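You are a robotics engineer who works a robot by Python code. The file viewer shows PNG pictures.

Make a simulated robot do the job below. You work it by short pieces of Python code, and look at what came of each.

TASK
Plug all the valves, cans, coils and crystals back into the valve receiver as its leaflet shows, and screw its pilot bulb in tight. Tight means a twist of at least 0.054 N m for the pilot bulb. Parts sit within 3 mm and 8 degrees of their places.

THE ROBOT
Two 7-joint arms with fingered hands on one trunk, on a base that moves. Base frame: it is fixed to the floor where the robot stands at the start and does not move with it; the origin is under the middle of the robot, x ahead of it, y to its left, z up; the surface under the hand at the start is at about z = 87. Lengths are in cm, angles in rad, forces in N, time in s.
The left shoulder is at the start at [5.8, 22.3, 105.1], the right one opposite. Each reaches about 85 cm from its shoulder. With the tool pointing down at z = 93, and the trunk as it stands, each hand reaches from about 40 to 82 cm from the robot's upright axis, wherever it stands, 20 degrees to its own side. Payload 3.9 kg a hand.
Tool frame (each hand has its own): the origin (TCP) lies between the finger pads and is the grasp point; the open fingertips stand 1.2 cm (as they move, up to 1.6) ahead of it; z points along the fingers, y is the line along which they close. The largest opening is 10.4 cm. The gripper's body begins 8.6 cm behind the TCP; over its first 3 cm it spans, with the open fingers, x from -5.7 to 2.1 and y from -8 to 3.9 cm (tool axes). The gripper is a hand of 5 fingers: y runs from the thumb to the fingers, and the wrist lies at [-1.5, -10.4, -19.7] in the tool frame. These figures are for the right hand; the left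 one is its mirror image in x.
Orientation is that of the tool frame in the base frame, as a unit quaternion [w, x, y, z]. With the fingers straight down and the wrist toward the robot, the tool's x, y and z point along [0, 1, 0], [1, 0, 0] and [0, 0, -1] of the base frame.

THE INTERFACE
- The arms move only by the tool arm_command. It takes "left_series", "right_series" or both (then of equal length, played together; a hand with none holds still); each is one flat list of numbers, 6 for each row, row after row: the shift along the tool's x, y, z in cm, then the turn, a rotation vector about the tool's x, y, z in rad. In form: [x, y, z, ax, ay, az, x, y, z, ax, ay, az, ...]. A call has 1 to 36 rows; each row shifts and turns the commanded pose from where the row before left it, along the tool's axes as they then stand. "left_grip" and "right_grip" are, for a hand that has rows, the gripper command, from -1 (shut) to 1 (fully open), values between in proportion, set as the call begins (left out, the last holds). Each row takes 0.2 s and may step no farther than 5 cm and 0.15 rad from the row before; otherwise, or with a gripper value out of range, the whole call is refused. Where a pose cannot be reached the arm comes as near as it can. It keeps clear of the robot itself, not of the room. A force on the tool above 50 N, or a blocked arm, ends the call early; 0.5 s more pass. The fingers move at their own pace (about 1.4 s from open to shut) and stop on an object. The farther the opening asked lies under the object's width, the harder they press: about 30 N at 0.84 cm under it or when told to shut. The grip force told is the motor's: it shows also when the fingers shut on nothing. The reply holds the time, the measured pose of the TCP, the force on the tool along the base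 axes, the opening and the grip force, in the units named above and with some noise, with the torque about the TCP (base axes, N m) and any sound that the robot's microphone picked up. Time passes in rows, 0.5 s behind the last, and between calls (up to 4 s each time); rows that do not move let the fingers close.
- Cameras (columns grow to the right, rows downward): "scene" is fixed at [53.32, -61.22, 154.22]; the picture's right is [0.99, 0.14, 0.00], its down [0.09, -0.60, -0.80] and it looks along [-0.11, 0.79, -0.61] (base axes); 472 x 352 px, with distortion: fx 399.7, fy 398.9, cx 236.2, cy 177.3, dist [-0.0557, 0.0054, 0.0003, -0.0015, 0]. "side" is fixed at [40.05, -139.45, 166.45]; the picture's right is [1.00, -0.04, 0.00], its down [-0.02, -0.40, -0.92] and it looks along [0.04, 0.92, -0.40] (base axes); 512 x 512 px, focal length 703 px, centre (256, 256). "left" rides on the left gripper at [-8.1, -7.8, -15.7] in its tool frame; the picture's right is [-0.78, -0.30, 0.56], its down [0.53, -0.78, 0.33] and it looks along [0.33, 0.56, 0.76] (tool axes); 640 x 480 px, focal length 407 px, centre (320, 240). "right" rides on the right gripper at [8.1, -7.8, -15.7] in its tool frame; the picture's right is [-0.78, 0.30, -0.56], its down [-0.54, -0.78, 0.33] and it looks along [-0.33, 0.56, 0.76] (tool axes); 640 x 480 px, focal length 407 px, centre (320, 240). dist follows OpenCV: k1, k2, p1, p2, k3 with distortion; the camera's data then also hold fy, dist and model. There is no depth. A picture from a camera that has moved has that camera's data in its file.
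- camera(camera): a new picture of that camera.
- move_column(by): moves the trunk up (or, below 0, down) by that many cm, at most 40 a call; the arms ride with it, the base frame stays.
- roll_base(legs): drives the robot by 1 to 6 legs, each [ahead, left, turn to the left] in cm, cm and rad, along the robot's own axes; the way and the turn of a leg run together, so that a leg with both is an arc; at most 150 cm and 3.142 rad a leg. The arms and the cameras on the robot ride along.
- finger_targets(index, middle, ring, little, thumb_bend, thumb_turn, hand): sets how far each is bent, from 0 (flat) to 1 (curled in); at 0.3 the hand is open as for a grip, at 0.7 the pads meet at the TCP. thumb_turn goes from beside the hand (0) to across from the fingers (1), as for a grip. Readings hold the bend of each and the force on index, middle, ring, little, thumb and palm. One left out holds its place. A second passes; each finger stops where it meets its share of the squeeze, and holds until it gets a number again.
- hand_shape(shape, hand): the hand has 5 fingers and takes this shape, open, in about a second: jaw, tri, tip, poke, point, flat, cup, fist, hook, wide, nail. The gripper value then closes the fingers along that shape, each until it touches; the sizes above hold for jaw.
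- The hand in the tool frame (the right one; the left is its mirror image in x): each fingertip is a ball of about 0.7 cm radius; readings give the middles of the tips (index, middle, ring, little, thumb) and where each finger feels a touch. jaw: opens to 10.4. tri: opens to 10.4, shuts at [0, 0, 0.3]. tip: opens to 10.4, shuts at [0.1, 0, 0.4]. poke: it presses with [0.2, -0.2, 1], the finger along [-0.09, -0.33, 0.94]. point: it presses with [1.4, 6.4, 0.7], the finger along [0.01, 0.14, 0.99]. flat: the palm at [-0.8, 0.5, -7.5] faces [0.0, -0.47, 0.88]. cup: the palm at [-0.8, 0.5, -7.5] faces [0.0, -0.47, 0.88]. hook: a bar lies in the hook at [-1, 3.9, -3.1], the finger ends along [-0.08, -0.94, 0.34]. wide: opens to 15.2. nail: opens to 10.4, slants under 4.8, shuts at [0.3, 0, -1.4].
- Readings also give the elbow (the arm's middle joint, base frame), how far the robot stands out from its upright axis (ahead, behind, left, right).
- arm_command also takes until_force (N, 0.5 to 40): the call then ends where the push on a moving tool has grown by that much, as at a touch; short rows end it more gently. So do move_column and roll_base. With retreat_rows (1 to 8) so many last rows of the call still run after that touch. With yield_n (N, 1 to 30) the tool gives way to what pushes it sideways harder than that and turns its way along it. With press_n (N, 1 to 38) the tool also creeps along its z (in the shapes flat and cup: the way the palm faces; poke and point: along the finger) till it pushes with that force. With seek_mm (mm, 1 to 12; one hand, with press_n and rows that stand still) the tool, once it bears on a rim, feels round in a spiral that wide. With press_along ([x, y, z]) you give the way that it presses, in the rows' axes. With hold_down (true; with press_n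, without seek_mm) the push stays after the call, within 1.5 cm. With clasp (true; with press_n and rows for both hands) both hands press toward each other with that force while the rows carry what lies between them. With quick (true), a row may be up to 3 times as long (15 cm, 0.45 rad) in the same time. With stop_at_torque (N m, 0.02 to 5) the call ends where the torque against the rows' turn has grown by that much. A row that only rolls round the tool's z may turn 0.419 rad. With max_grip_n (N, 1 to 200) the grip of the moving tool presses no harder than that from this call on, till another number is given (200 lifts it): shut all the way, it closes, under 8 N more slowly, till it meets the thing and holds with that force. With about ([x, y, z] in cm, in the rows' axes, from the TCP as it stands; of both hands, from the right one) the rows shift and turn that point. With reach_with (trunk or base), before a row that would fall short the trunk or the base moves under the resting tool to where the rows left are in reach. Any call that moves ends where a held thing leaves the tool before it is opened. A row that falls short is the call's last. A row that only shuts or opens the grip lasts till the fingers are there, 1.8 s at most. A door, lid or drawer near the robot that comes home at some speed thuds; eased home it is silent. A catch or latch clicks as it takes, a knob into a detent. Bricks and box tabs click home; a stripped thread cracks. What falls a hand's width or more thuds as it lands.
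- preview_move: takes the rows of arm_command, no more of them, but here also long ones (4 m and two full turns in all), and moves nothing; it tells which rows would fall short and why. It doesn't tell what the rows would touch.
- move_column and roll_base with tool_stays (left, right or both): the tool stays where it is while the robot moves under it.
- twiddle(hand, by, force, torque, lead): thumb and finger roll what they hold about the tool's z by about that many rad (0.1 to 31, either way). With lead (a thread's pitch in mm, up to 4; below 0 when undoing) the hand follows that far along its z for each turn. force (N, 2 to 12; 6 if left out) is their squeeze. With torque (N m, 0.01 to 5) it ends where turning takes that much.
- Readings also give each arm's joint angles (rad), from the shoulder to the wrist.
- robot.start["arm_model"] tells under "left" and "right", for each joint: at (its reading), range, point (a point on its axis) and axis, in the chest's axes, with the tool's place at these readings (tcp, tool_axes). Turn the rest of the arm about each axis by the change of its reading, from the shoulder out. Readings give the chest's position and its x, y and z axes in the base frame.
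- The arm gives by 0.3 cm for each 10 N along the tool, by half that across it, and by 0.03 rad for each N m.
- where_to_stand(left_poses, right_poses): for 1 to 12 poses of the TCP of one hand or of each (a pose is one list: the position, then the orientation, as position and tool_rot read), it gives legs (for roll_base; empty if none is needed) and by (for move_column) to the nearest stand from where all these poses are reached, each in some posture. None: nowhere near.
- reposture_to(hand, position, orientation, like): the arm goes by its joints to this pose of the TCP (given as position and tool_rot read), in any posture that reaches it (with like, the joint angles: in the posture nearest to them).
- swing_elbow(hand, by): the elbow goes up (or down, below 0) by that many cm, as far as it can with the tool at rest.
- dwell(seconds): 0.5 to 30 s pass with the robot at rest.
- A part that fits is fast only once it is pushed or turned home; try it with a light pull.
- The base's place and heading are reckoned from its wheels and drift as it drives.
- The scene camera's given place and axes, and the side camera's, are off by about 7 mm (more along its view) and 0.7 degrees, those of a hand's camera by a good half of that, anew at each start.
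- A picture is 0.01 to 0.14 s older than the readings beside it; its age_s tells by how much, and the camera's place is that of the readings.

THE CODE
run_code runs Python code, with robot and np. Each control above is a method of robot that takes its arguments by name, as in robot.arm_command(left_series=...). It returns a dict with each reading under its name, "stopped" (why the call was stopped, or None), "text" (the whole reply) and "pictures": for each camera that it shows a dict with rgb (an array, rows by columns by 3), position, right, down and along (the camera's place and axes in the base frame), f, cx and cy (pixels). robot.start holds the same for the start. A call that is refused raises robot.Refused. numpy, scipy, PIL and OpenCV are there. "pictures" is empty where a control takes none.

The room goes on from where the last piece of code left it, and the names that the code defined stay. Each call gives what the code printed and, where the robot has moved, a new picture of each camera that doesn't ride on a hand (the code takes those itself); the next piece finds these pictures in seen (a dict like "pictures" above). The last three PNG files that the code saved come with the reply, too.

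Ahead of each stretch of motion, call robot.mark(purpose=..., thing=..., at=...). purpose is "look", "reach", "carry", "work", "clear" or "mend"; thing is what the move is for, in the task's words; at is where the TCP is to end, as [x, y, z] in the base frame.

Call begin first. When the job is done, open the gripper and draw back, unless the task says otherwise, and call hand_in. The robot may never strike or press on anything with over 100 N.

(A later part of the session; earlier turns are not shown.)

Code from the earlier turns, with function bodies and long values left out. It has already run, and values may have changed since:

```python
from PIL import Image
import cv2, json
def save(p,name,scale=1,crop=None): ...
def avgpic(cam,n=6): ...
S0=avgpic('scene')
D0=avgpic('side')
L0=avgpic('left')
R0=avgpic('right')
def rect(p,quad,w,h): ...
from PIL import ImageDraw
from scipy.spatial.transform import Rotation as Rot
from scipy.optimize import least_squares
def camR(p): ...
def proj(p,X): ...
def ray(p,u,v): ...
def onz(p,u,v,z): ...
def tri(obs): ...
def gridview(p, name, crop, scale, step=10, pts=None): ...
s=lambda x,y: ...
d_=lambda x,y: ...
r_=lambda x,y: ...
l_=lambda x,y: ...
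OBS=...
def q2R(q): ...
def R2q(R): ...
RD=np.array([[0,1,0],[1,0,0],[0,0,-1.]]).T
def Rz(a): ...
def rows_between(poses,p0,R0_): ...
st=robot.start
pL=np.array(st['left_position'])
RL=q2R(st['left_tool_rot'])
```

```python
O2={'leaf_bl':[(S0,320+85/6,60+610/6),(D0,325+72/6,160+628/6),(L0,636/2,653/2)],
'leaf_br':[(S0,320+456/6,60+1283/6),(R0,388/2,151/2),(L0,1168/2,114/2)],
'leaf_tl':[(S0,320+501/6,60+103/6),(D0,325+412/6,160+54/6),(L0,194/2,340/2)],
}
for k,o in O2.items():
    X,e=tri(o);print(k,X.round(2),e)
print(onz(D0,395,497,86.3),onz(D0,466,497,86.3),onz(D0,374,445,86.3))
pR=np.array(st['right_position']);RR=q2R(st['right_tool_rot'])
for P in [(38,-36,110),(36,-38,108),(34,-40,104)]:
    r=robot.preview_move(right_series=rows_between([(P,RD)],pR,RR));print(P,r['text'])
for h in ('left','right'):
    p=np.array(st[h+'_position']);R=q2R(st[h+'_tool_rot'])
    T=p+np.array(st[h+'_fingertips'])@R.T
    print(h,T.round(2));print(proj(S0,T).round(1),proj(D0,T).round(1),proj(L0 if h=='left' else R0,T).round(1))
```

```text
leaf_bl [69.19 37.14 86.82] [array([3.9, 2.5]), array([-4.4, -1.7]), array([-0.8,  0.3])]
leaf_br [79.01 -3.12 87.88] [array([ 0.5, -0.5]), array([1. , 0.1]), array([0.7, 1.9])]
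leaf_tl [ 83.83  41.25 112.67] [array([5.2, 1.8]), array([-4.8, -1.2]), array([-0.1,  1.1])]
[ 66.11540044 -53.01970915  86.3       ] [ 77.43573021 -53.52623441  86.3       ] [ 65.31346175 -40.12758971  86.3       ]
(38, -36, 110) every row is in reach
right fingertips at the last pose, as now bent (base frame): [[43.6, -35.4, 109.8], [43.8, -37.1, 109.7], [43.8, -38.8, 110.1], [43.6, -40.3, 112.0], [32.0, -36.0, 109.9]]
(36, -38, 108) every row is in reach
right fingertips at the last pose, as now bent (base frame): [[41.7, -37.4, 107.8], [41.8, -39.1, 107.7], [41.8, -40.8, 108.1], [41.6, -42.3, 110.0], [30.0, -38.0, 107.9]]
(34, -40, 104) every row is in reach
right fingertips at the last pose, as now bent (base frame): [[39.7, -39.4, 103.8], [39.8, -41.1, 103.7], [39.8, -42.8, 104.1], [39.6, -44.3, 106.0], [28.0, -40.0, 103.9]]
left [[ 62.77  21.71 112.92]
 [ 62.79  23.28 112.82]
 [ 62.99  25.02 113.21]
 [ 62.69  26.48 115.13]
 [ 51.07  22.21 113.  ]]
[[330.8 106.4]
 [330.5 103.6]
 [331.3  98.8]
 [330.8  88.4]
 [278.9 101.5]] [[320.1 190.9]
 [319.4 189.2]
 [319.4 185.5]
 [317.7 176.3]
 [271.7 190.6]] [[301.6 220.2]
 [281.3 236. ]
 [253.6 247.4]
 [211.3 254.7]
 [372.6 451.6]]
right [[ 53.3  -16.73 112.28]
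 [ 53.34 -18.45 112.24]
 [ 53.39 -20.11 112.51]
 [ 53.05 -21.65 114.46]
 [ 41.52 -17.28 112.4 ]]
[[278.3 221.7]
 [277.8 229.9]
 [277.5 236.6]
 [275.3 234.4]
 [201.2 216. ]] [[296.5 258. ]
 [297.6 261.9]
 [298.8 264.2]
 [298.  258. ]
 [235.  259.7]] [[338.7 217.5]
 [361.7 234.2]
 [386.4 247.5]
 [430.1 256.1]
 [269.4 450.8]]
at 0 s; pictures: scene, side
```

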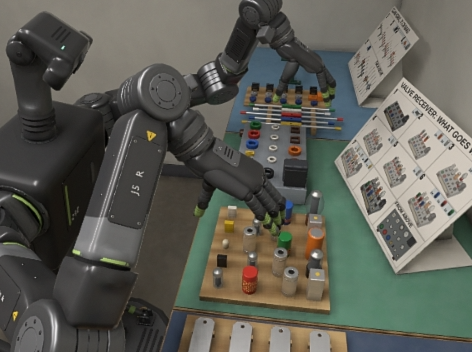

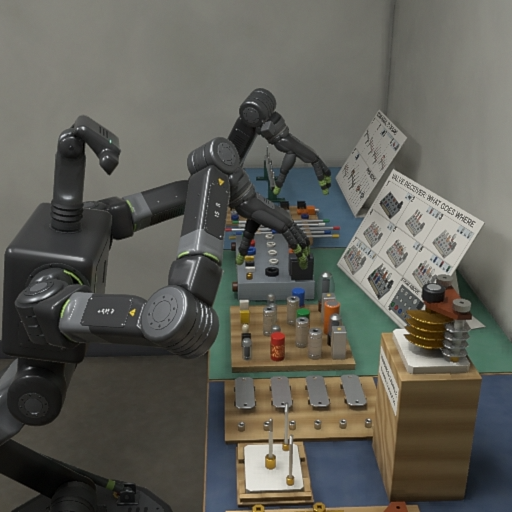

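```python
LOG=[]
last=dict(robot.start)
def upd(r,show=True):
    global last
    last={**last,**{k:v for k,v in r.items() if k!='pictures'}}
    LOG.append({k:v for k,v in r.items() if k!='pictures'})
    if show: brief(r)
    return r
def brief(r):
    R=q2R(r['left_tool_rot']); e=Rot.from_matrix(R@RD.T).as_rotvec()
    print('t',r.get('clock'),'pos',r['left_position'],'rot',e.round(3),'F',r['left_wrist_force'],'M',r['left_moment'],'gap',r['left_finger_gap'],'grip',r['left_grasp_force'],'ff',r['left_finger forces'],'stop',r['stopped'])
    known=set(robot.start.keys())
    ex={k:v for k,v in r.items() if k not in known}
    if ex: print('   extra',ex)
robot.mark(purpose='reach',thing='can',at=[62.3,-11.5,93.2])
r=upd(robot.hand_shape(shape='tri',hand='left'));print(r['text'])
L1=avgpic('left');S1=avgpic('scene');D1=avgpic('side')
save(L1,'l.png',2);gridview(S1,'s.png',(230,0,360,130),7);gridview(D1,'d.png',(230,80,350,210),7)
```

```text
t 0.9 pos [56.97, 22.19, 113.18] rot [0.001 0.001 0.   ] F [0.1, -0.2, 1.2] M [-0.01, -0.02, -0.01] gap 10.19 grip 0.2 ff [0.0, 0.0, 0.0, 0.0, 0.0, 0.0] stop None
clock: 0.9
left_position: [56.97, 22.19, 113.18]
left_tool_rot: [-0.001, 0.707, 0.707, 0.0]
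left_wrist_force: [0.1, -0.2, 1.2]
left_moment: [-0.01, -0.02, -0.01]
left_finger_gap: 10.19
left_grasp_force: 0.2
left_shape: tri
left_bend: [0.31, 0.3, 0.92, 0.92, 0.3, 0.97]
left_finger forces: [0.0, 0.0, 0.0, 0.0, 0.0, 0.0]
left_fingertips: [[-0.83, 5.83, 0.32], [0.96, 5.95, 0.44], [2.48, -0.83, -5.02], [3.56, -1.0, -5.57], [0.01, -5.88, 0.2]]
left_joint angles: [1.826, 0.538, -0.705, 1.482, 0.99, -2.014, 0.599]
left_elbow: [34.15, 37.82, 109.03]
right_position: [47.44, -17.32, 112.57]
right_tool_rot: [-0.001, 0.708, 0.706, 0.0]
right_wrist_force: [-0.8, 1.7, 0.7]
right_moment: [0.01, -0.03, 0.02]
right_finger_gap: 10.38
right_grasp_force: 0.0
right_shape: jaw
right_bend: [0.3, 0.3, 0.3, 0.3, 0.3, 0.97]
right_finger forces: [0.0, 0.0, 0.0, 0.1, 0.0, 0.1]
right_fingertips: [[0.59, 5.88, 0.29], [-1.13, 5.92, 0.33], [-2.79, 5.98, 0.06], [-4.33, 5.64, -1.89], [0.0, -5.9, 0.19]]
right_joint angles: [1.986, 0.667, -0.93, 1.84, 1.349, -2.012, 1.025]
right_elbow: [31.47, -41.29, 113.12]
trunk travel left (down, up): [-17.5, 21.6]
robot x, y, heading: [0.04, -0.21, -0.001]
stands out: [64.6, 42.3, 46.0, 49.1]
chest position: [2.12, -0.01, 105.59]
chest axes: [[0.9856, 0.0, -0.1688], [0.0, 1.0, 0.0], [0.1688, 0.0, 0.9856]]
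at 1 s; pictures: scene, side, l.png, s.png, d.png
```

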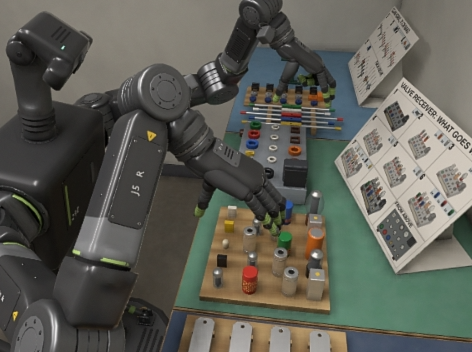

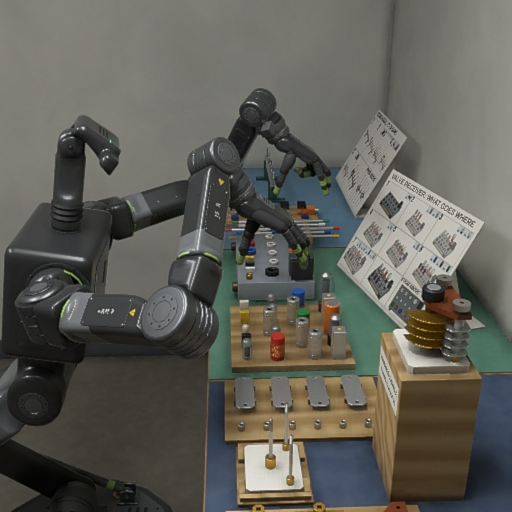

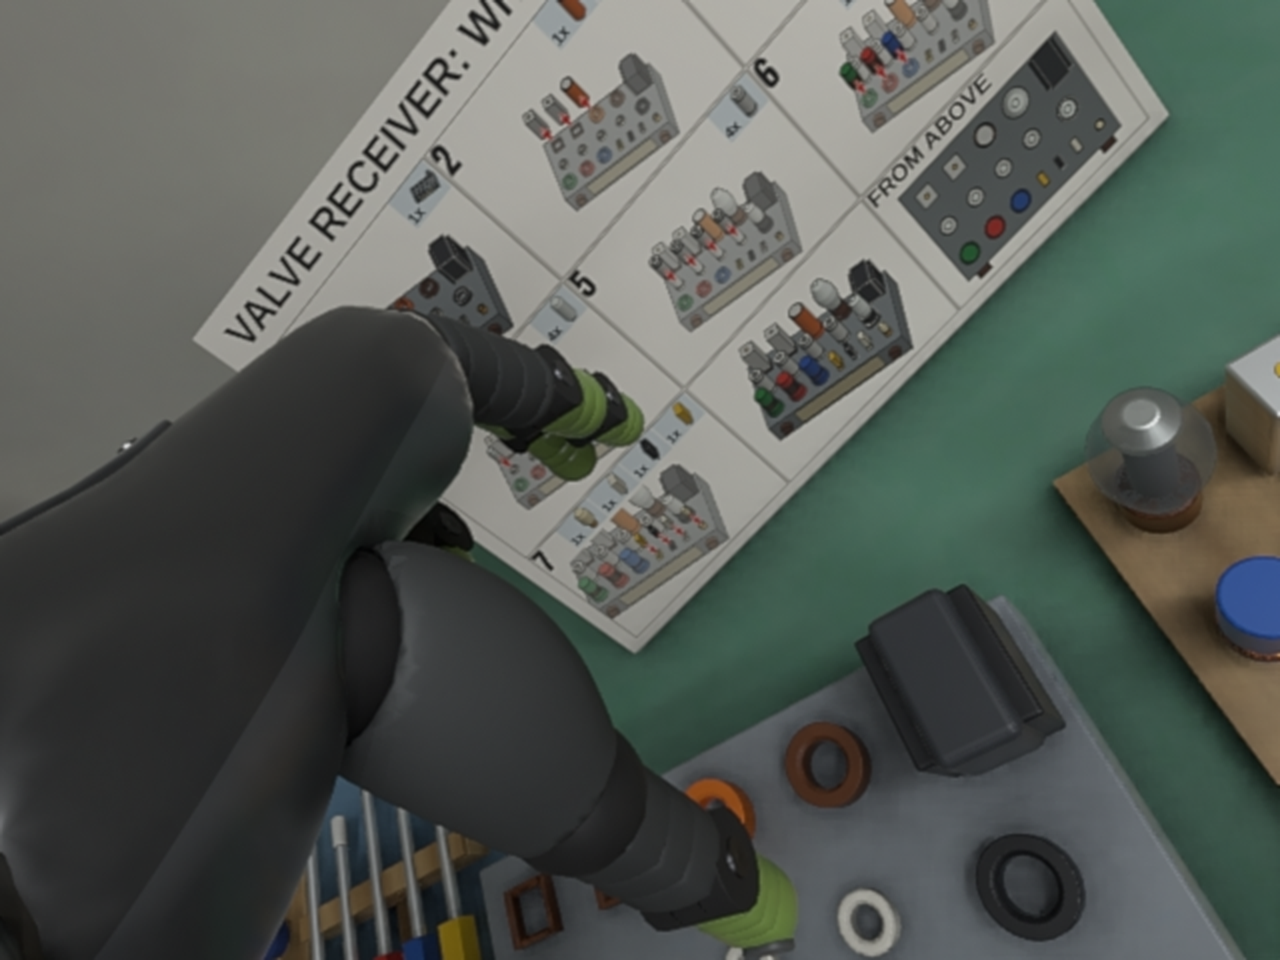

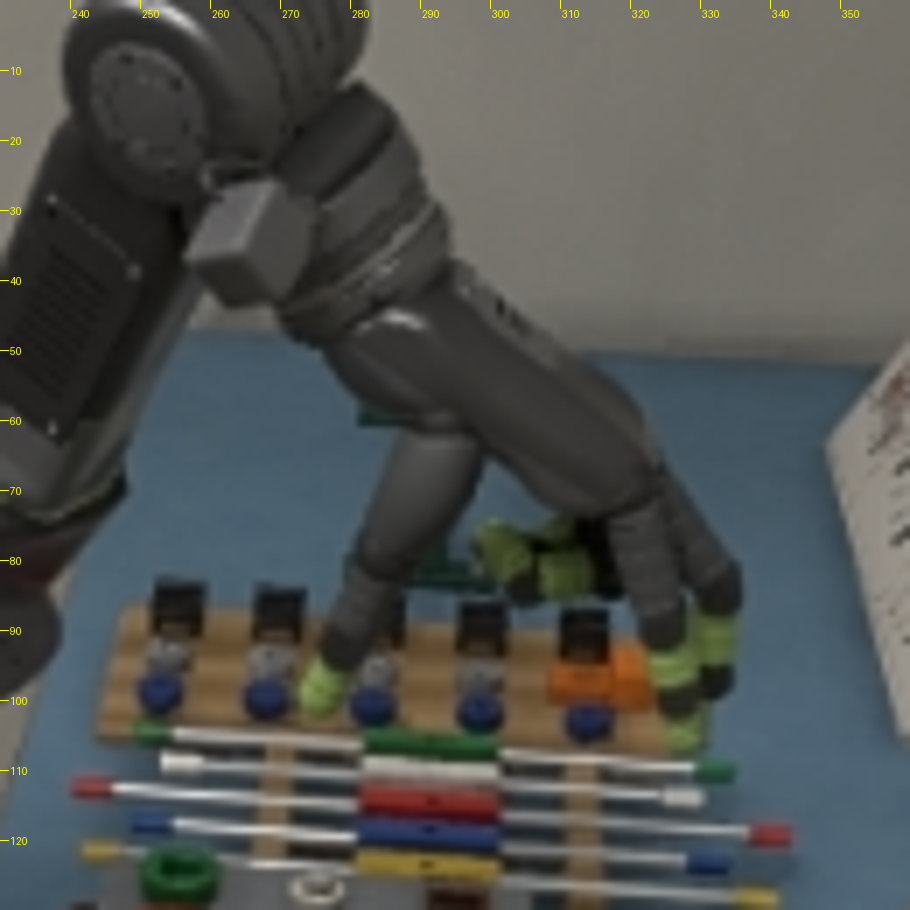

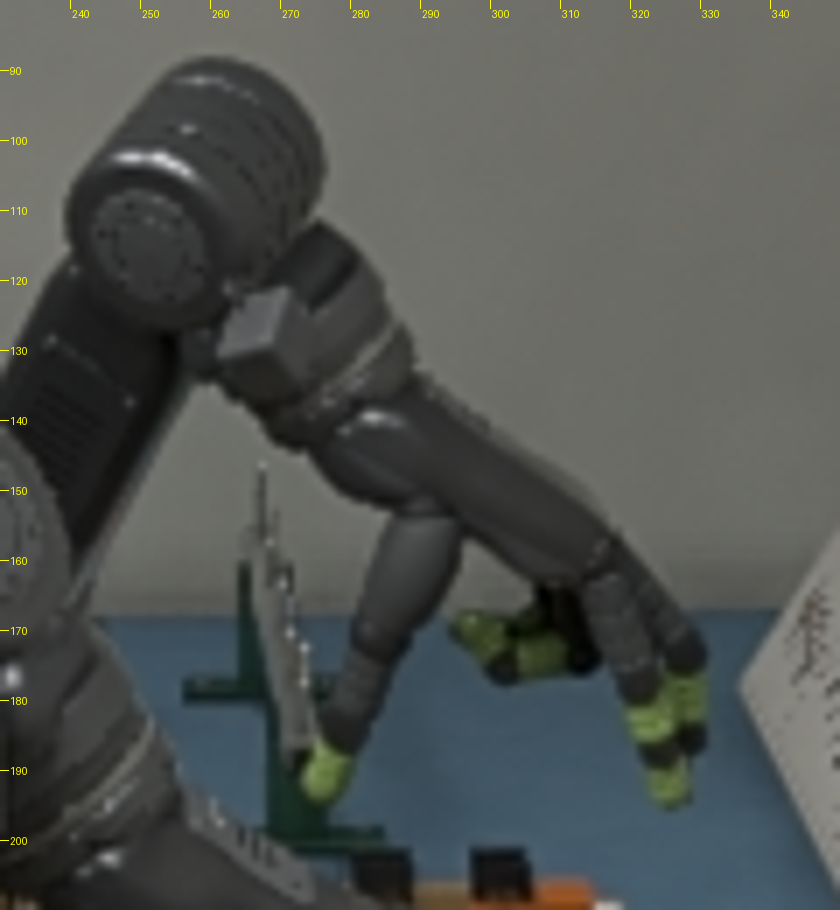

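```python
PICS={'L0':L0,'L1':L1,'S0':S0,'S1':S1,'D0':D0,'D1':D1,'R0':R0}
from scipy.spatial.transform import Slerp
def pose(h='left'): return np.array(last[h+'_position'],float),q2R(last[h+'_tool_rot'])
def round_path(pts,rad=2.5):
    pts=[np.array(p,float) for p in pts];out=[pts[0]]
    for i in range(1,len(pts)-1):
        a,b,c=pts[i-1],pts[i],pts[i+1]
        ri=rad[i-1] if isinstance(rad,(list,tuple)) else rad
        la,lc=np.linalg.norm(a-b),np.linalg.norm(c-b)
        if la<1e-6 or lc<1e-6: continue
        u=b+(a-b)/la*min(ri,la*(0.95 if i==1 else 0.5));v=b+(c-b)/lc*min(ri,lc*(0.95 if i==len(pts)-2 else 0.5))
        for t in np.linspace(0,1,12): out.append((1-t)**2*u+2*t*(1-t)*b+t*t*v)
    out.append(pts[-1]);return np.array(out)
def plan(way,R1=None,h='left',vmax=3.6,rad=2.5,n=None,start=None,turn=(0,1)):
    p0,R0_=start if start is not None else pose(h)
    if R1 is None: R1=RD
    P=round_path([p0]+list(way),rad);s=np.r_[0,np.cumsum(np.linalg.norm(np.diff(P,axis=0),axis=1))];L=s[-1]
    ang=Rot.from_matrix(R0_.T@R1).magnitude()
    if n is None: n=int(max(2,np.ceil(L/vmax+2.2*min(1,L/vmax)),np.ceil(ang/0.1/(turn[1]-turn[0]))+1))
    k=min(3.0,n/2);t=np.arange(n)+0.5
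    w=np.minimum(1,np.minimum(t,n-t)/k);u=np.cumsum(w)/w.sum()
    sl=Slerp([0,1],Rot.from_matrix([R0_,R1]))
    poses=[(np.array([np.interp(x*L,s,P[:,j]) for j in range(3)]),sl(float(np.clip((x-turn[0])/(turn[1]-turn[0]),0,1))).as_matrix()) for x in u]
    return rows_between(poses,p0,R0_)
def gv(gap): return float(np.clip(gap/10.3*2-1,-1,1))
def go(way,R1=None,gap=None,show=True,still=0,**k):
    kw={x:k.pop(x) for x in list(k) if x in('until_force','max_grip_n')}
    rows=plan(way,R1,**k)+[0.]*6*still
    if gap is not None: kw['left_grip']=gv(gap)
    return upd(robot.arm_command(left_series=rows,**kw),show)
def snap(name,cam='left',n=4):
    p=avgpic(cam,n);p['tool']=pose();p['tips']=np.array(last['left_fingertips']);PICS[name]=p;return p
robot.mark(purpose='reach',thing='can',at=[62.3,-11.5,93.2])
rowsR=plan([(36,-37,110)],h='right',n=10);rowsL=plan([(54,9,111)],n=10)
r=upd(robot.arm_command(left_series=rowsL,right_series=rowsR,left_grip=gv(5.0)));print(r['left_fingertips'],r['right_position'],r['chest position'])
p=snap('a1');save(p,'a1.png',2)
r=go([(55,-4,107)]);p=snap('a2');save(p,'a2.png',2)
print(p['position'],[robot.camera(camera='left')['pictures']['left']['position'] for i in range(4)])
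```

```text
t 4.2 pos [53.84, 9.26, 111.11] rot [0.001 0.001 0.   ] F [0.2, 0.5, 0.1] M [0.0, -0.01, -0.02] gap 4.91 grip 0.1 ff [0.0, 0.0, 0.0, 0.0, 0.0, 0.0] stop None
   extra {"left joints allow a turn about the tool's z of": [2.094, -1.571], "right joints allow a turn about the tool's z of": [0.349, -1.745]}
[[-0.77, 3.23, 0.43], [0.91, 3.22, 0.38], [2.5, -0.69, -5.39], [3.61, -0.82, -6.2], [0.15, -3.25, 0.3]] [35.8, -37.01, 110.07] [1.82, -0.07, 105.88]
t 6.2 pos [55.01, -4.17, 107.01] rot [-0.003  0.     0.   ] F [0.6, 0.8, 0.8] M [-0.01, 0.02, 0.0] gap 4.93 grip 0.1 ff [0.0, 0.1, 0.0, 0.0, 0.0, 0.0] stop None
   extra {"left joints allow a turn about the tool's z of": [2.094, -1.047]}
[ 47.27 -12.27 122.74] [array([ 47.27, -12.27, 122.74]), array([ 47.27, -12.27, 122.74]), array([ 47.27, -12.27, 122.74]), array([ 47.27, -12.27, 122.74])]
at 6 s; pictures: scene, side, a1.png, a2.png
```

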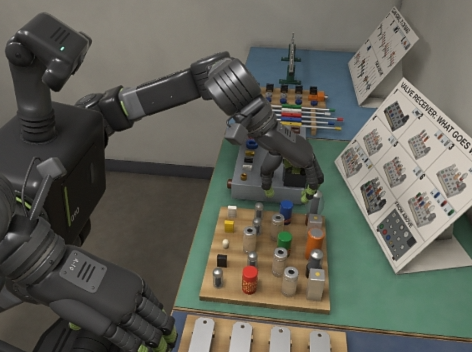

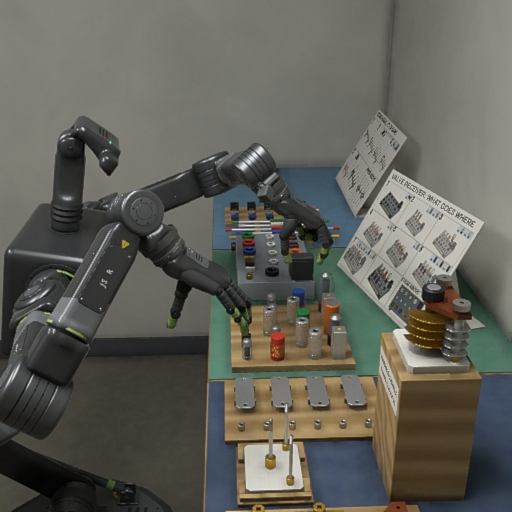

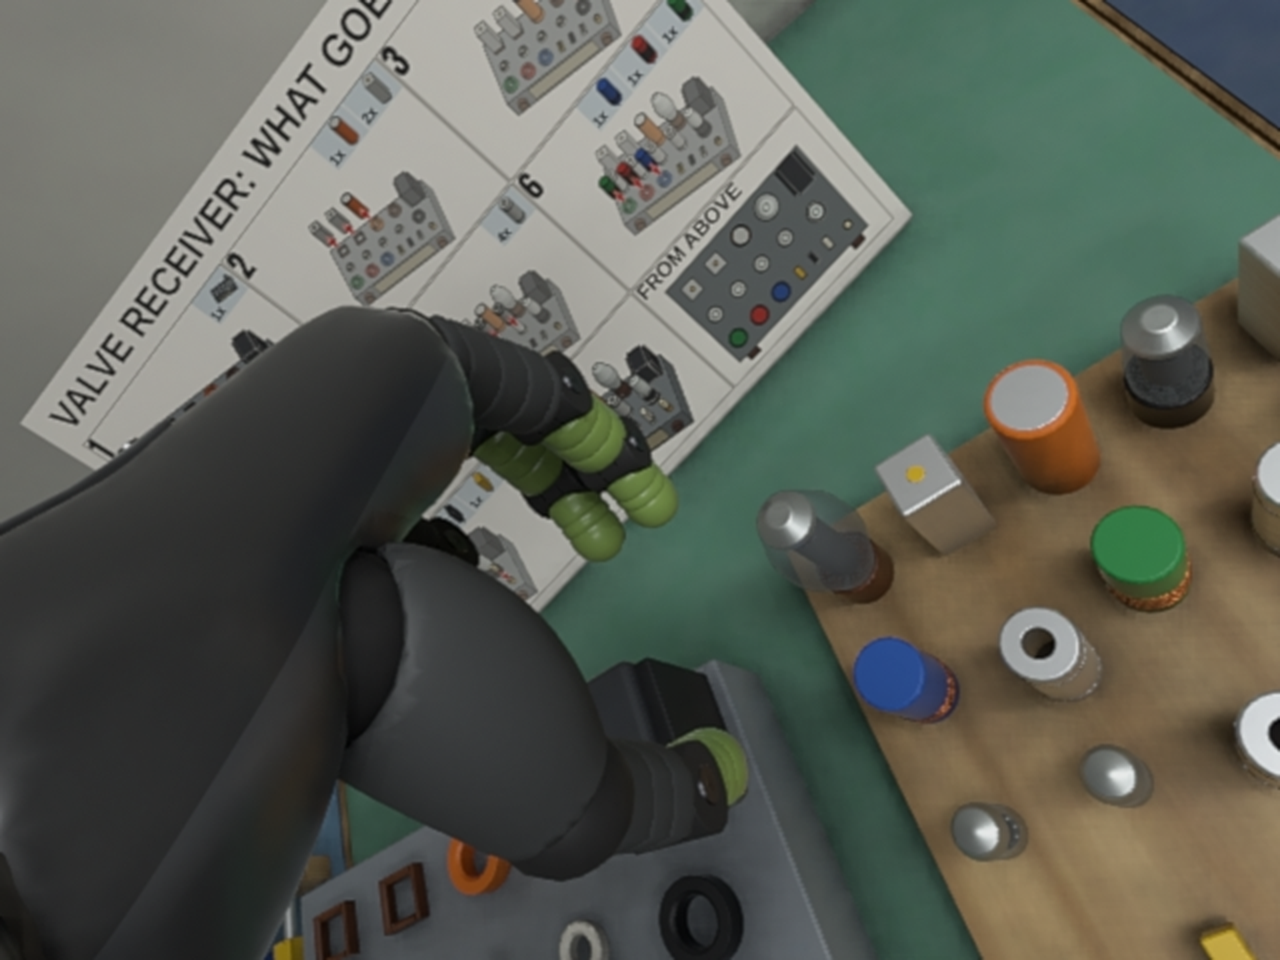

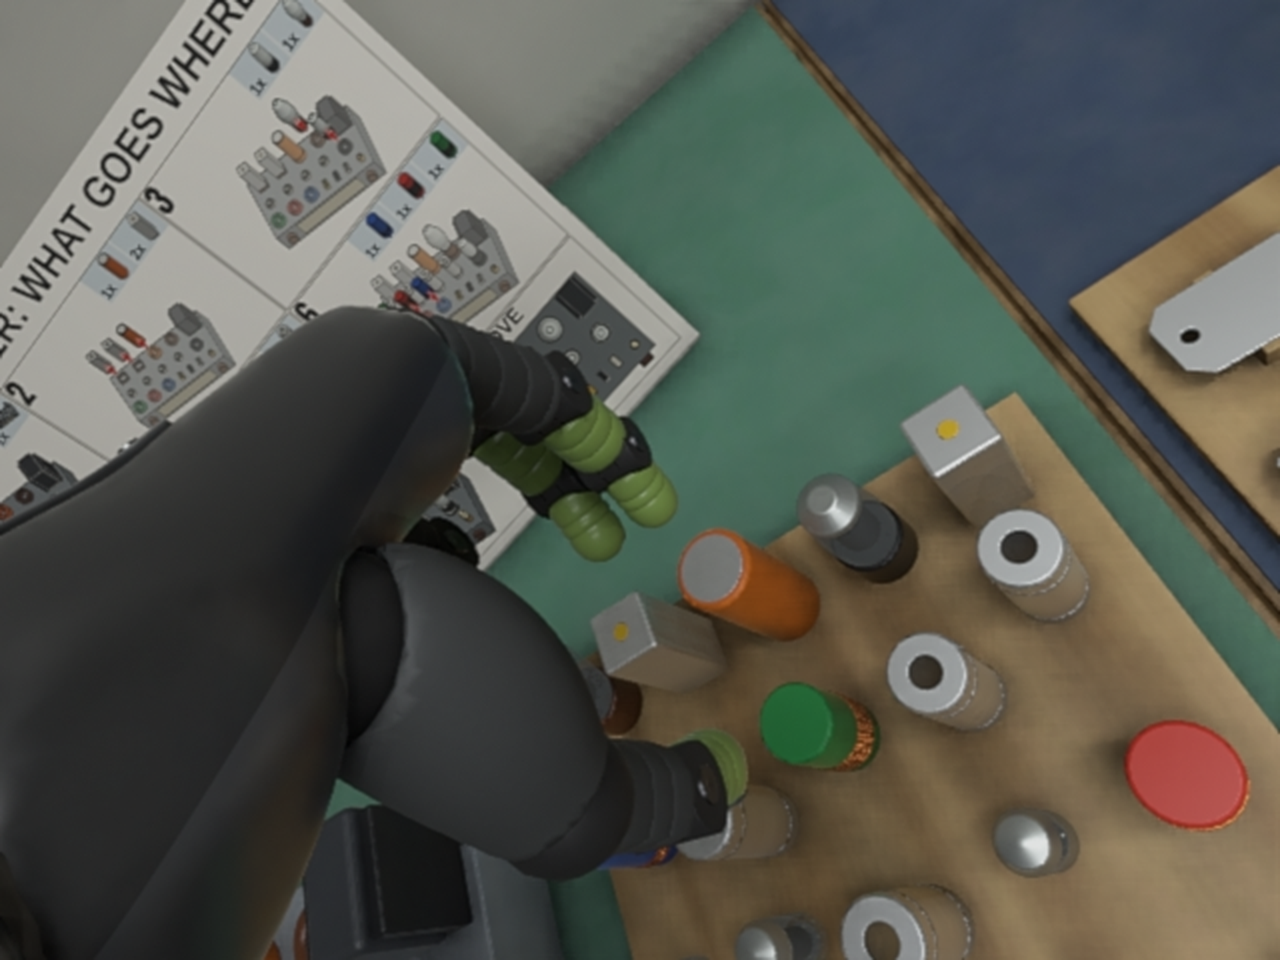

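```python
# nominal mount from picture data vs tool pose
for k in ('a1','a2'):
    p=PICS[k];tp,tR=p['tool'];print(((p['position']-tp)@tR).round(3),(camR(p)@tR).round(4))
p=PICS['a2'];tp,tR=p['tool']
PICS['L1']['tool']=(np.array(LOG[0]['left_position']),q2R(LOG[0]['left_tool_rot']));PICS['L1']['tips']=np.array(LOG[0]['left_fingertips'])
PICS['L0']['tool']=(pL,RL);PICS['L0']['tips']=np.array(st['left_fingertips'])
def ballpts(p,c,r,n=40):
    d=c-p['position'];d/=np.linalg.norm(d);a=np.cross(d,[0,0,1.]);a/=np.linalg.norm(a);b=np.cross(d,a)
    t=np.linspace(0,2*np.pi,n,endpoint=False);return c+r*(np.outer(np.cos(t),a)+np.outer(np.sin(t),b))
def overlay(p,name,crop,scale,curves=(),step=10,ret=False,gain=1.0):
    im=Image.fromarray(np.clip(p['rgb']*gain,0,255).astype(np.uint8)).crop(crop); im=im.resize((im.width*scale,im.height*scale),Image.BICUBIC)
    d=ImageDraw.Draw(im)
    for u in range((crop[0]//step+1)*step,crop[2],step):
        x=(u-crop[0])*scale; d.line([x,0,x,8],fill='yellow'); d.text((x+2,8),str(u),fill='yellow')
    for v in range((crop[1]//step+1)*step,crop[3],step):
        y=(v-crop[1])*scale; d.line([0,y,8,y],fill='yellow'); d.text((10,y-5),str(v),fill='yellow')
    for X in curves:
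        for u,v in proj(p,X):
            x=(u-crop[0])*scale;y=(v-crop[1])*scale;d.rectangle([x-1,y-1,x+.5,y+.5],fill='magenta')
    if ret: return im
    im.save(name)
for k,nm,cr in (('a2','a.png',(250,200,400,420)),('L0','b.png',(190,170,420,480))):
    p=PICS[k];tp,tR=p['tool'];T=tp+p['tips']@tR.T
    overlay(p,nm,cr,5 if k=='a2' else 4,[ballpts(p,c,0.7) for c in T])
```

```text
[ -7.948  -7.702 -15.82 ] [[-0.7766 -0.2965  0.5558]
 [ 0.5343 -0.7775  0.3317]
 [ 0.3338  0.5546  0.7622]]
[ -8.144  -7.74  -15.707] [[-0.7753 -0.2943  0.5588]
 [ 0.5348 -0.7765  0.3332]
 [ 0.3358  0.5572  0.7595]]
at 6 s; pictures: a.png, b.png
```

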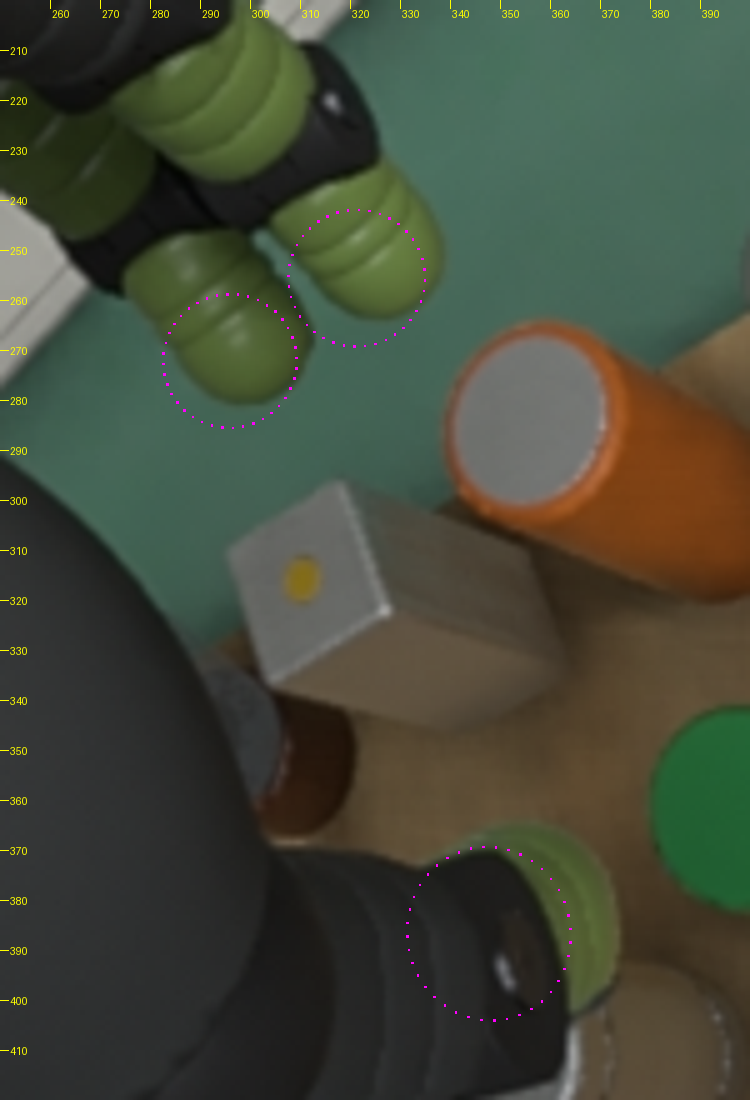

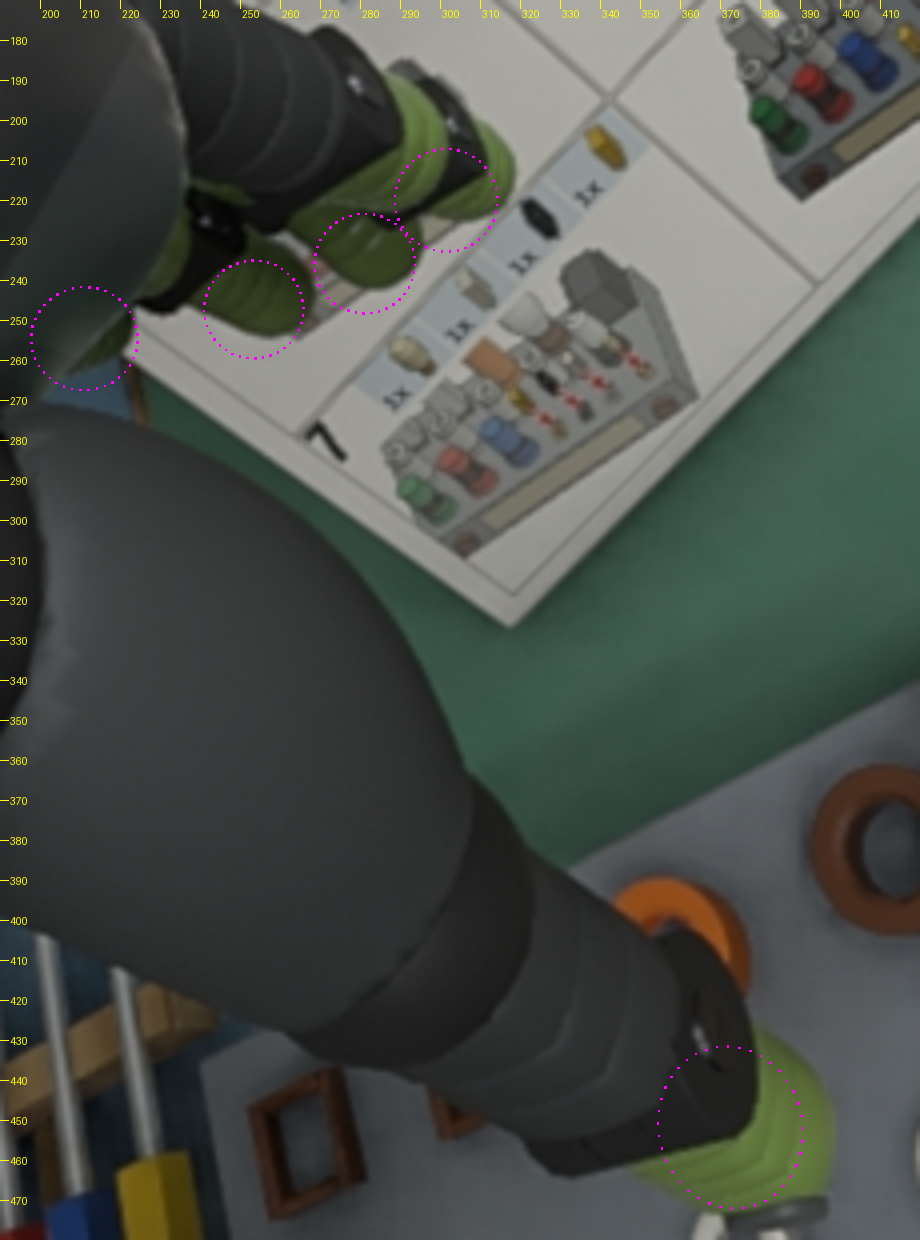

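```python
for k in ('L0','L1'):
    p=PICS[k];tp,tR=p['tool'];print(((p['position']-tp)@tR).round(3),(camR(p)@tR).round(4))
p=PICS['L0'];tp,tR=p['tool']
MT=(p['position']-tp)@tR; MR=Rot.from_matrix((camR(p)@tR).T).as_matrix().T   # rows: right,down,along in tool axes
def toolof(p):
    C=Rot.from_matrix(camR(p).T).as_matrix().T;R=C.T@MR;return p['position']-R@MT,R
for k in ('L1','a1','a2'):
    t,R=toolof(PICS[k]);print(k,t.round(3),Rot.from_matrix(R@RD.T).as_rotvec().round(4))
sift=cv2.SIFT_create(nfeatures=6000,contrastThreshold=0.01)
HM=np.ones((960,1280),np.uint8)*255
cv2.fillPoly(HM,[np.array([(0,500),(160,400),(340,285),(450,295),(580,340),(700,480),(700,560),(640,590),(560,600),(640,700),(770,720),(820,900),(820,960),(0,960)])],0)
def feats(p):
    g=cv2.cvtColor(cv2.resize(p['rgb'],None,fx=2,fy=2,interpolation=cv2.INTER_CUBIC),cv2.COLOR_RGB2GRAY)
    kp,de=sift.detectAndCompute(g,HM);return np.array([k.pt for k in kp])/2+0.125,de
FE={}
def matches(a,b):
    for k in(a,b):
        if k not in FE: FE[k]=feats(PICS[k])
    (xa,da),(xb,db)=FE[a],FE[b]
    m=cv2.BFMatcher().knnMatch(da,db,k=2);out=[]
    for m1,m2 in m:
        if m1.distance<0.7*m2.distance:
            A,B=xa[m1.queryIdx],xb[m1.trainIdx]
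            X,e=tri([(PICS[a],*A),(PICS[b],*B)])
            if np.abs(e).max()<3 and 84<X[2]<116 and 30<X[0]<100: out.append((A,B,X))
    return out
MM={}
for a,b in (('L1','a1'),('a1','a2'),('L1','a2')):
    MM[a,b]=matches(a,b);print(a,b,len(MM[a,b]),sum(m[2][0]<67 for m in MM[a,b]))
```

```text
[ -8.088  -7.692 -15.761] [[-0.7763 -0.2971  0.556 ]
 [ 0.5355 -0.7761  0.333 ]
 [ 0.3326  0.5562  0.7616]]
[ -8.088  -7.672 -15.761] [[-0.7763 -0.2973  0.5558]
 [ 0.5353 -0.7766  0.3323]
 [ 0.3329  0.5554  0.762 ]]
L1 [ 56.974  22.195 113.174] [0.0015 0.0023 0.0004]
a1 [ 53.794   9.419 111.162] [0.0018 0.0028 0.0017]
a2 [ 54.98   -4.168 106.996] [-0.0001 -0.0022  0.002 ]
L1 a1 413 1
a1 a2 342 5
L1 a2 108 0
at 6 s; pictures: none, as the robot has not moved
```

```python
# manual observations: name -> list of (pic,u,v)
MO={}
def add(pic,sc,**kw):
    for k,(u,v) in kw.items(): MO.setdefault(k,[]).append((pic,u/sc,v/sc))
for k,o in OBS.items():
    for p,u,v in o:
        nm={id(S0):'S0',id(D0):'D0',id(R0):'R0',id(L0):'L0'}[id(p)]
        if (k,nm)!=('blue','L0'): MO.setdefault(k,[]).append((nm,u,v))
add('a1',2,ifA=(915,474),orange=(1031,399),green=(1138,548),sh4=(1039,642),blue=(889,674),blk=(701,921),leaf_br=(912,215),leaf_tl=(21,424),ch_br=(716,659))
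add('a2',2,ifA=(620,632),ifB=(948,429),orange=(713,567),green=(798,724),red=(1185,774),sh1=(1019,546),sh2=(926,671),sh3=(884,940),bc2=(1017,393),leaf_br=(700,333))
add('L0',2,leaf_bl=(636,653),leaf_br=(1168,114),leaf_tl=(194,340))
add('R0',2,leaf_br=(388,151))
MO['leaf_bl']+=[('S0',320+85/6,60+610/6),('D0',325+72/6,160+628/6)]
MO['leaf_br']+=[('S0',320+456/6,60+1283/6)]
MO['leaf_tl']+=[('S0',320+501/6,60+103/6),('D0',325+412/6,160+54/6)]
MO['sh4']+=[('D0',220+586/8,220+630/8)]
def corr(p,x):
    # x: 3 rot (camera axes), 3 trans (camera axes)
    C=Rot.from_matrix(camR(p).T).as_matrix().T
    C2=Rot.from_rotvec(x[:3]).as_matrix()@C
    q=dict(p);q['right'],q['down'],q['along']=C2;q['position']=p['position']+C.T@x[3:6];return q
kind=lambda n:{'S':'S','D':'D','R':'R'}.get(n[0],'L')
rng=np.random.default_rng(0)
SF=[]
for (a,b),m in MM.items():
    idx=rng.permutation(len(m))[:60]
    SF+=[(a,b,m[i][0],m[i][1]) for i in idx]
names=list(MO);X0=np.array([tri([(PICS[n],u,v) for n,u,v in MO[k]])[0] for k in names])
pn=['L0','L1','a1','a2']
def unpack(x):
    c=dict(zip('LRSD',x[:24].reshape(4,6)));pp=dict(zip(pn,x[24:24+6*len(pn)].reshape(-1,6)));return c,pp,x[24+6*len(pn):].reshape(-1,3)
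def rays(p,uv):
    d=np.c_[(uv[:,0]-p['cx'])/p['f'],(uv[:,1]-p['cy'])/p['f'],np.ones(len(uv))]@camR(p);return d/np.linalg.norm(d,axis=1)[:,None]
def res(x):
    c,pp,X=unpack(x);cams={n:corr(PICS[n],c[kind(n)]+(pp[n] if n in pp else 0)) for n in pn+['S0','D0','R0']}
    r=[]
    for k,Xk in zip(names,X):
        for n,u,v in MO[k]: r+=list((proj(cams[n],Xk)[0]-[u,v])/0.5)
    for (a,b),m in MM.items():
        A=np.array([q[0] for q in m][::4]);B=np.array([q[1] for q in m][::4])
        da,db=rays(cams[a],A),rays(cams[b],B);t=cams[b]['position']-cams[a]['position'];nn=np.cross(t,da);nn/=np.linalg.norm(nn,axis=1)[:,None]
        r+=list((nn*db).sum(1)*407/0.4)
    for k,sr,s_ in (('L',.005,.3),('R',.005,.3),('S',.01,.7),('D',.01,.7)): r+=list(c[k][:3]/sr)+list(c[k][3:]/s_)
    for n in pn: r+=list(pp[n][:3]/0.001)+list(pp[n][3:]/0.03)
    Z=dict(zip(names,X))
    for g in (('ifA','ifB'),('green','red','blue'),('sh1','sh2','sh3','sh4'),('bc1','bc2','bc3'),('w1','w2','w3','w4')):
        r+=[(Z[a][2]-Z[g[0]][2])/0.02 for a in g[1:]]
    return np.array(r)
x0=np.r_[np.zeros(24+6*len(pn)),X0.ravel()]
sol=least_squares(res,x0,loss='soft_l1',x_scale='jac')
c,pp,X=unpack(sol.x);cov=np.linalg.inv(sol.jac.T@sol.jac);sd=np.sqrt(np.diag(cov))
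np.set_printoptions(suppress=True,linewidth=160)
for i,k in enumerate('LRSD'): print(k,c[k].round(4),sd[6*i:6*i+6].round(4))
print({k:v.round(4) for k,v in pp.items()})
cams={n:corr(PICS[n],c[kind(n)]+(pp[n] if n in pp else 0)) for n in pn+['S0','D0','R0']}
for k,Xk in zip(names,X): print(k,Xk.round(2),[(n,(proj(cams[n],Xk)[0]-[u,v]).round(1).tolist()) for n,u,v in MO[k]])
CAL=c
```

```text
L [ 0.0081  0.0047 -0.0013 -0.1057 -0.0631  0.2652] [0.0046 0.0027 0.0023 0.2281 0.2238 0.265 ]
R [ 0.0012 -0.0003  0.002   0.0322  0.0793 -0.1368] [0.0034 0.0039 0.0033 0.2313 0.23   0.2499]
S [ 0.0025 -0.0085  0.0003 -0.2711  0.3642 -0.7566] [0.0035 0.004  0.0034 0.3573 0.3488 0.3365]
D [-0.0023  0.0058  0.0028 -0.235   0.0217  0.1821] [0.0028 0.0031 0.0036 0.4649 0.4462 0.5178]
{'L0': array([ 0.0005,  0.0006,  0.0005, -0.0029,  0.0001,  0.012 ]), 'L1': array([ 0.0001, -0.0002,  0.0006,  0.0011,  0.011 ,  0.0002]), 'a1': array([-0.002 , -0.0004, -0.0009,  0.0084, -0.0277, -0.0072]), 'a2': array([ 0.0006,  0.0002, -0.0003, -0.0075,  0.0098, -0.0023])}
ifB [ 62.12 -11.66  94.16] [('S0', [0.2, -0.3]), ('D0', [0.1, -0.1]), ('R0', [-0.0, -0.1]), ('a2', [0.2, 0.0])]
ifA [62.04  4.03 94.16] [('S0', [0.1, -0.3]), ('D0', [0.3, 0.1]), ('R0', [-0.2, -0.4]), ('a1', [0.2, 0.3]), ('a2', [0.7, -0.3])]
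orange [61.98 -1.27 94.81] [('S0', [0.2, 0.1]), ('D0', [-0.2, 0.0]), ('R0', [0.1, 0.1]), ('a1', [-0.1, -0.4]), ('a2', [-0.0, 0.6])]
green [55.56 -1.24 92.86] [('S0', [-0.3, 0.2]), ('D0', [-0.5, 0.2]), ('R0', [-0.3, 0.7]), ('a1', [0.0, -0.9]), ('a2', [-1.0, -0.1])]
red [ 49.24 -11.74  92.86] [('S0', [-0.2, 0.2]), ('D0', [-0.3, 0.2]), ('R0', [0.2, -0.1]), ('a2', [-0.1, 0.0])]
sh1 [ 57.2  -11.45  93.69] [('S0', [0.3, -0.2]), ('D0', [0.2, 0.0]), ('R0', [-0.0, -0.1]), ('a2', [0.2, 0.1])]
sh2 [54.9  -6.67 93.69] [('S0', [0.3, -0.1]), ('D0', [0.2, -0.1]), ('R0', [0.1, -0.0]), ('a2', [0.1, 0.2])]
sh3 [48.08 -1.45 93.69] [('S0', [0.3, 0.1]), ('D0', [0.1, 0.1]), ('a2', [-0.0, 0.1])]
blue [55.59  9.21 92.86] [('S0', [-1.0, -0.1]), ('D0', [0.0, 0.0]), ('a1', [-0.1, -0.1])]
bc1 [ 39.58 -14.97  87.5 ] [('S0', [-0.0, -0.4]), ('D0', [-0.1, -0.1]), ('R0', [0.1, -0.0])]
bc2 [ 65.33 -14.74  87.5 ] [('S0', [-0.2, 0.6]), ('D0', [-0.2, 0.1]), ('R0', [-0.3, 0.1]), ('a2', [-0.2, -0.2])]
bc3 [39.39 12.16 87.5 ] [('S0', [-0.1, -0.1]), ('D0', [0.1, 0.1])]
w4 [50.95 28.02 92.35] [('S0', [0.4, -0.1]), ('D0', [0.4, 0.1]), ('L0', [0.1, 0.2])]
w3 [50.83 33.76 92.35] [('S0', [0.1, -0.0]), ('D0', [-0.1, 0.1])]
w2 [50.8  39.61 92.35] [('S0', [0.1, 0.1]), ('D0', [-0.1, -0.1])]
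w1 [50.75 45.45 92.35] [('S0', [-0.1, 0.1]), ('D0', [0.0, -0.1])]
blk [50.05 21.42 92.67] [('S0', [-0.4, 0.2]), ('D0', [-0.0, 0.2]), ('L0', [0.1, -0.2]), ('a1', [-0.3, 0.2])]
ch_br [60.26 16.75 91.69] [('S0', [-0.3, 0.3]), ('D0', [-0.2, -0.2]), ('L0', [-0.2, -0.7]), ('a1', [0.1, 0.4])]
kblk [42.81 -6.59 90.45] [('S0', [-0.1, 0.5]), ('D0', [-0.1, -0.3]), ('R0', [-0.0, -0.1])]
kyel [42.74  4.22 90.24] [('S0', [-0.0, -0.0]), ('D0', [0.0, 0.0])]
kwh [42.73  9.2  90.38] [('S0', [0.1, 0.0]), ('D0', [-0.1, -0.0])]
v1 [ 42.87 -11.82  91.86] [('S0', [-0.0, -0.0]), ('D0', [0.1, -0.0]), ('R0', [-0.0, 0.0])]
sh4 [53.89  3.47 93.69] [('a1', [0.1, 0.1]), ('D0', [0.4, -0.1])]
leaf_br [80.07 -2.95 86.56] [('a1', [-0.0, -0.3]), ('a2', [-0.0, 0.1]), ('L0', [-0.1, 0.4]), ('R0', [0.6, 0.2]), ('S0', [-0.2, -0.4])]
leaf_tl [ 83.57  41.38 112.77] [('a1', [0.1, -0.2]), ('L0', [-0.0, 0.1]), ('S0', [0.2, -0.2]), ('D0', [-0.4, -0.0])]
leaf_bl [69.13 37.65 86.63] [('L0', [0.1, 0.1]), ('S0', [0.2, -0.1]), ('D0', [0.2, -0.1])]
at 6 s; pictures: none, as the robot has not moved
```

```python
def tipsW(n):
    p=PICS[n];t,R=toolof(p);return t+p['tips']@R.T
TW=tipsW('L1');TR=pR+np.array(st['right_fingertips'])@RR.T
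KN=[('a2',tipsW('a2')[0],326,251,1.2),('a2',tipsW('a2')[1],299,268,1.2),('a2',tipsW('a2')[4],354.5,384.5,2.5),
('L0',tipsW('L0')[0],305.5,213,2),('L0',tipsW('L0')[1],283.5,230,1.5),('L0',tipsW('L0')[2],256.5,242.5,1.5),('L0',tipsW('L0')[4],377,452,2.5),
('S0',TW[4],230+318/7,693/7,1),('S0',TW[0],230+682/7,731/7,1),('D0',TW[4],230+322/7,80+780/7,1),('D0',TW[0],230+670/7,80+790/7,1),
('S0',TR[4],190+52/6,110+615/6,1),('D0',TR[4],220+157/8,220+330/8,1)]
def res2(x):
    c,pp,X=unpack(x);r=list(res(x))
    for n,P,u,v,sg in KN: r+=list((proj(corr(PICS[n],c[kind(n)]),P)[0]-[u,v])/sg)
    return np.array(r)
sol=least_squares(res2,sol.x,loss='soft_l1',x_scale='jac')
c,pp,X=unpack(sol.x);cov=np.linalg.inv(sol.jac.T@sol.jac);sd=np.sqrt(np.diag(cov))
for i,k in enumerate('LRSD'): print(k,c[k].round(4),sd[6*i:6*i+6].round(4))
for n,P,u,v,sg in KN: print(n,(proj(corr(PICS[n],c[kind(n)]),P)[0]-[u,v]).round(1))
for k,Xk in zip(names,X): print(k,Xk.round(2))
CAL=c;XP=dict(zip(names,X))
def cam(n): return corr(PICS[n],CAL[kind(n)])
p=cam('a2')
for uv in [(902,426),(962,385),(1000,434),(938,479)]: print(onz(p,uv[0]/2,uv[1]/2,XP['ifB'][2]).round(2))
overlay(p,'a.png',(430,170,560,320),7)
```

```text
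L [ 0.0072  0.0047 -0.0006 -0.1088  0.1351  0.5375] [0.004  0.0026 0.0022 0.0617 0.0911 0.1133]
R [ 0.0014  0.0004  0.0018 -0.1953  0.0351 -0.0041] [0.0031 0.0037 0.0031 0.1579 0.1348 0.1182]
S [ 0.0032 -0.0072 -0.0015 -0.0784  0.3625 -0.5261] [0.0031 0.0034 0.003  0.2864 0.2663 0.2664]
D [-0.0013  0.0062  0.0012 -0.1276 -0.0203  0.3109] [0.0025 0.0026 0.0032 0.41   0.3948 0.5044]
a2 [-0.4  0. ]
a2 [0.6 0.1]
a2 [-0.7  0.9]
L0 [-0.4  1.2]
L0 [0.7 0.5]
L0 [-0.6 -0.2]
L0 [ 2.2 -0.3]
S0 [0.7 0.1]
S0 [0.3 0.4]
D0 [0.8 0.1]
D0 [-0.1 -0.3]
S0 [ 0.5 -0.3]
D0 [ 0.4 -0.5]
ifB [ 62.16 -11.49  93.92]
ifA [62.08  4.2  93.92]
orange [62.02 -1.09 94.57]
green [55.59 -1.07 92.63]
red [ 49.27 -11.56  92.63]
sh1 [ 57.22 -11.27  93.47]
sh2 [54.93 -6.5  93.47]
sh3 [48.11 -1.29 93.47]
blue [55.62  9.38 92.63]
bc1 [ 39.6  -14.79  87.27]
bc2 [ 65.36 -14.57  87.27]
bc3 [39.41 12.36 87.27]
w4 [50.98 28.17 92.12]
w3 [50.87 33.91 92.12]
w2 [50.84 39.75 92.12]
w1 [50.79 45.58 92.12]
blk [50.08 21.58 92.43]
ch_br [60.3  16.92 91.43]
kblk [42.83 -6.41 90.24]
kyel [42.77  4.41 90.02]
kwh [42.76  9.39 90.15]
v1 [ 42.89 -11.65  91.66]
sh4 [53.92  3.65 93.47]
leaf_br [80.11 -2.78 86.33]
leaf_tl [ 83.68  41.65 112.48]
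leaf_bl [69.17 37.82 86.34]
[ 63.3  -10.19  93.92]
[ 63.42 -12.77  93.92]
[ 60.94 -12.85  93.92]
[ 60.66 -10.26  93.92]
at 6 s; pictures: a.png
```

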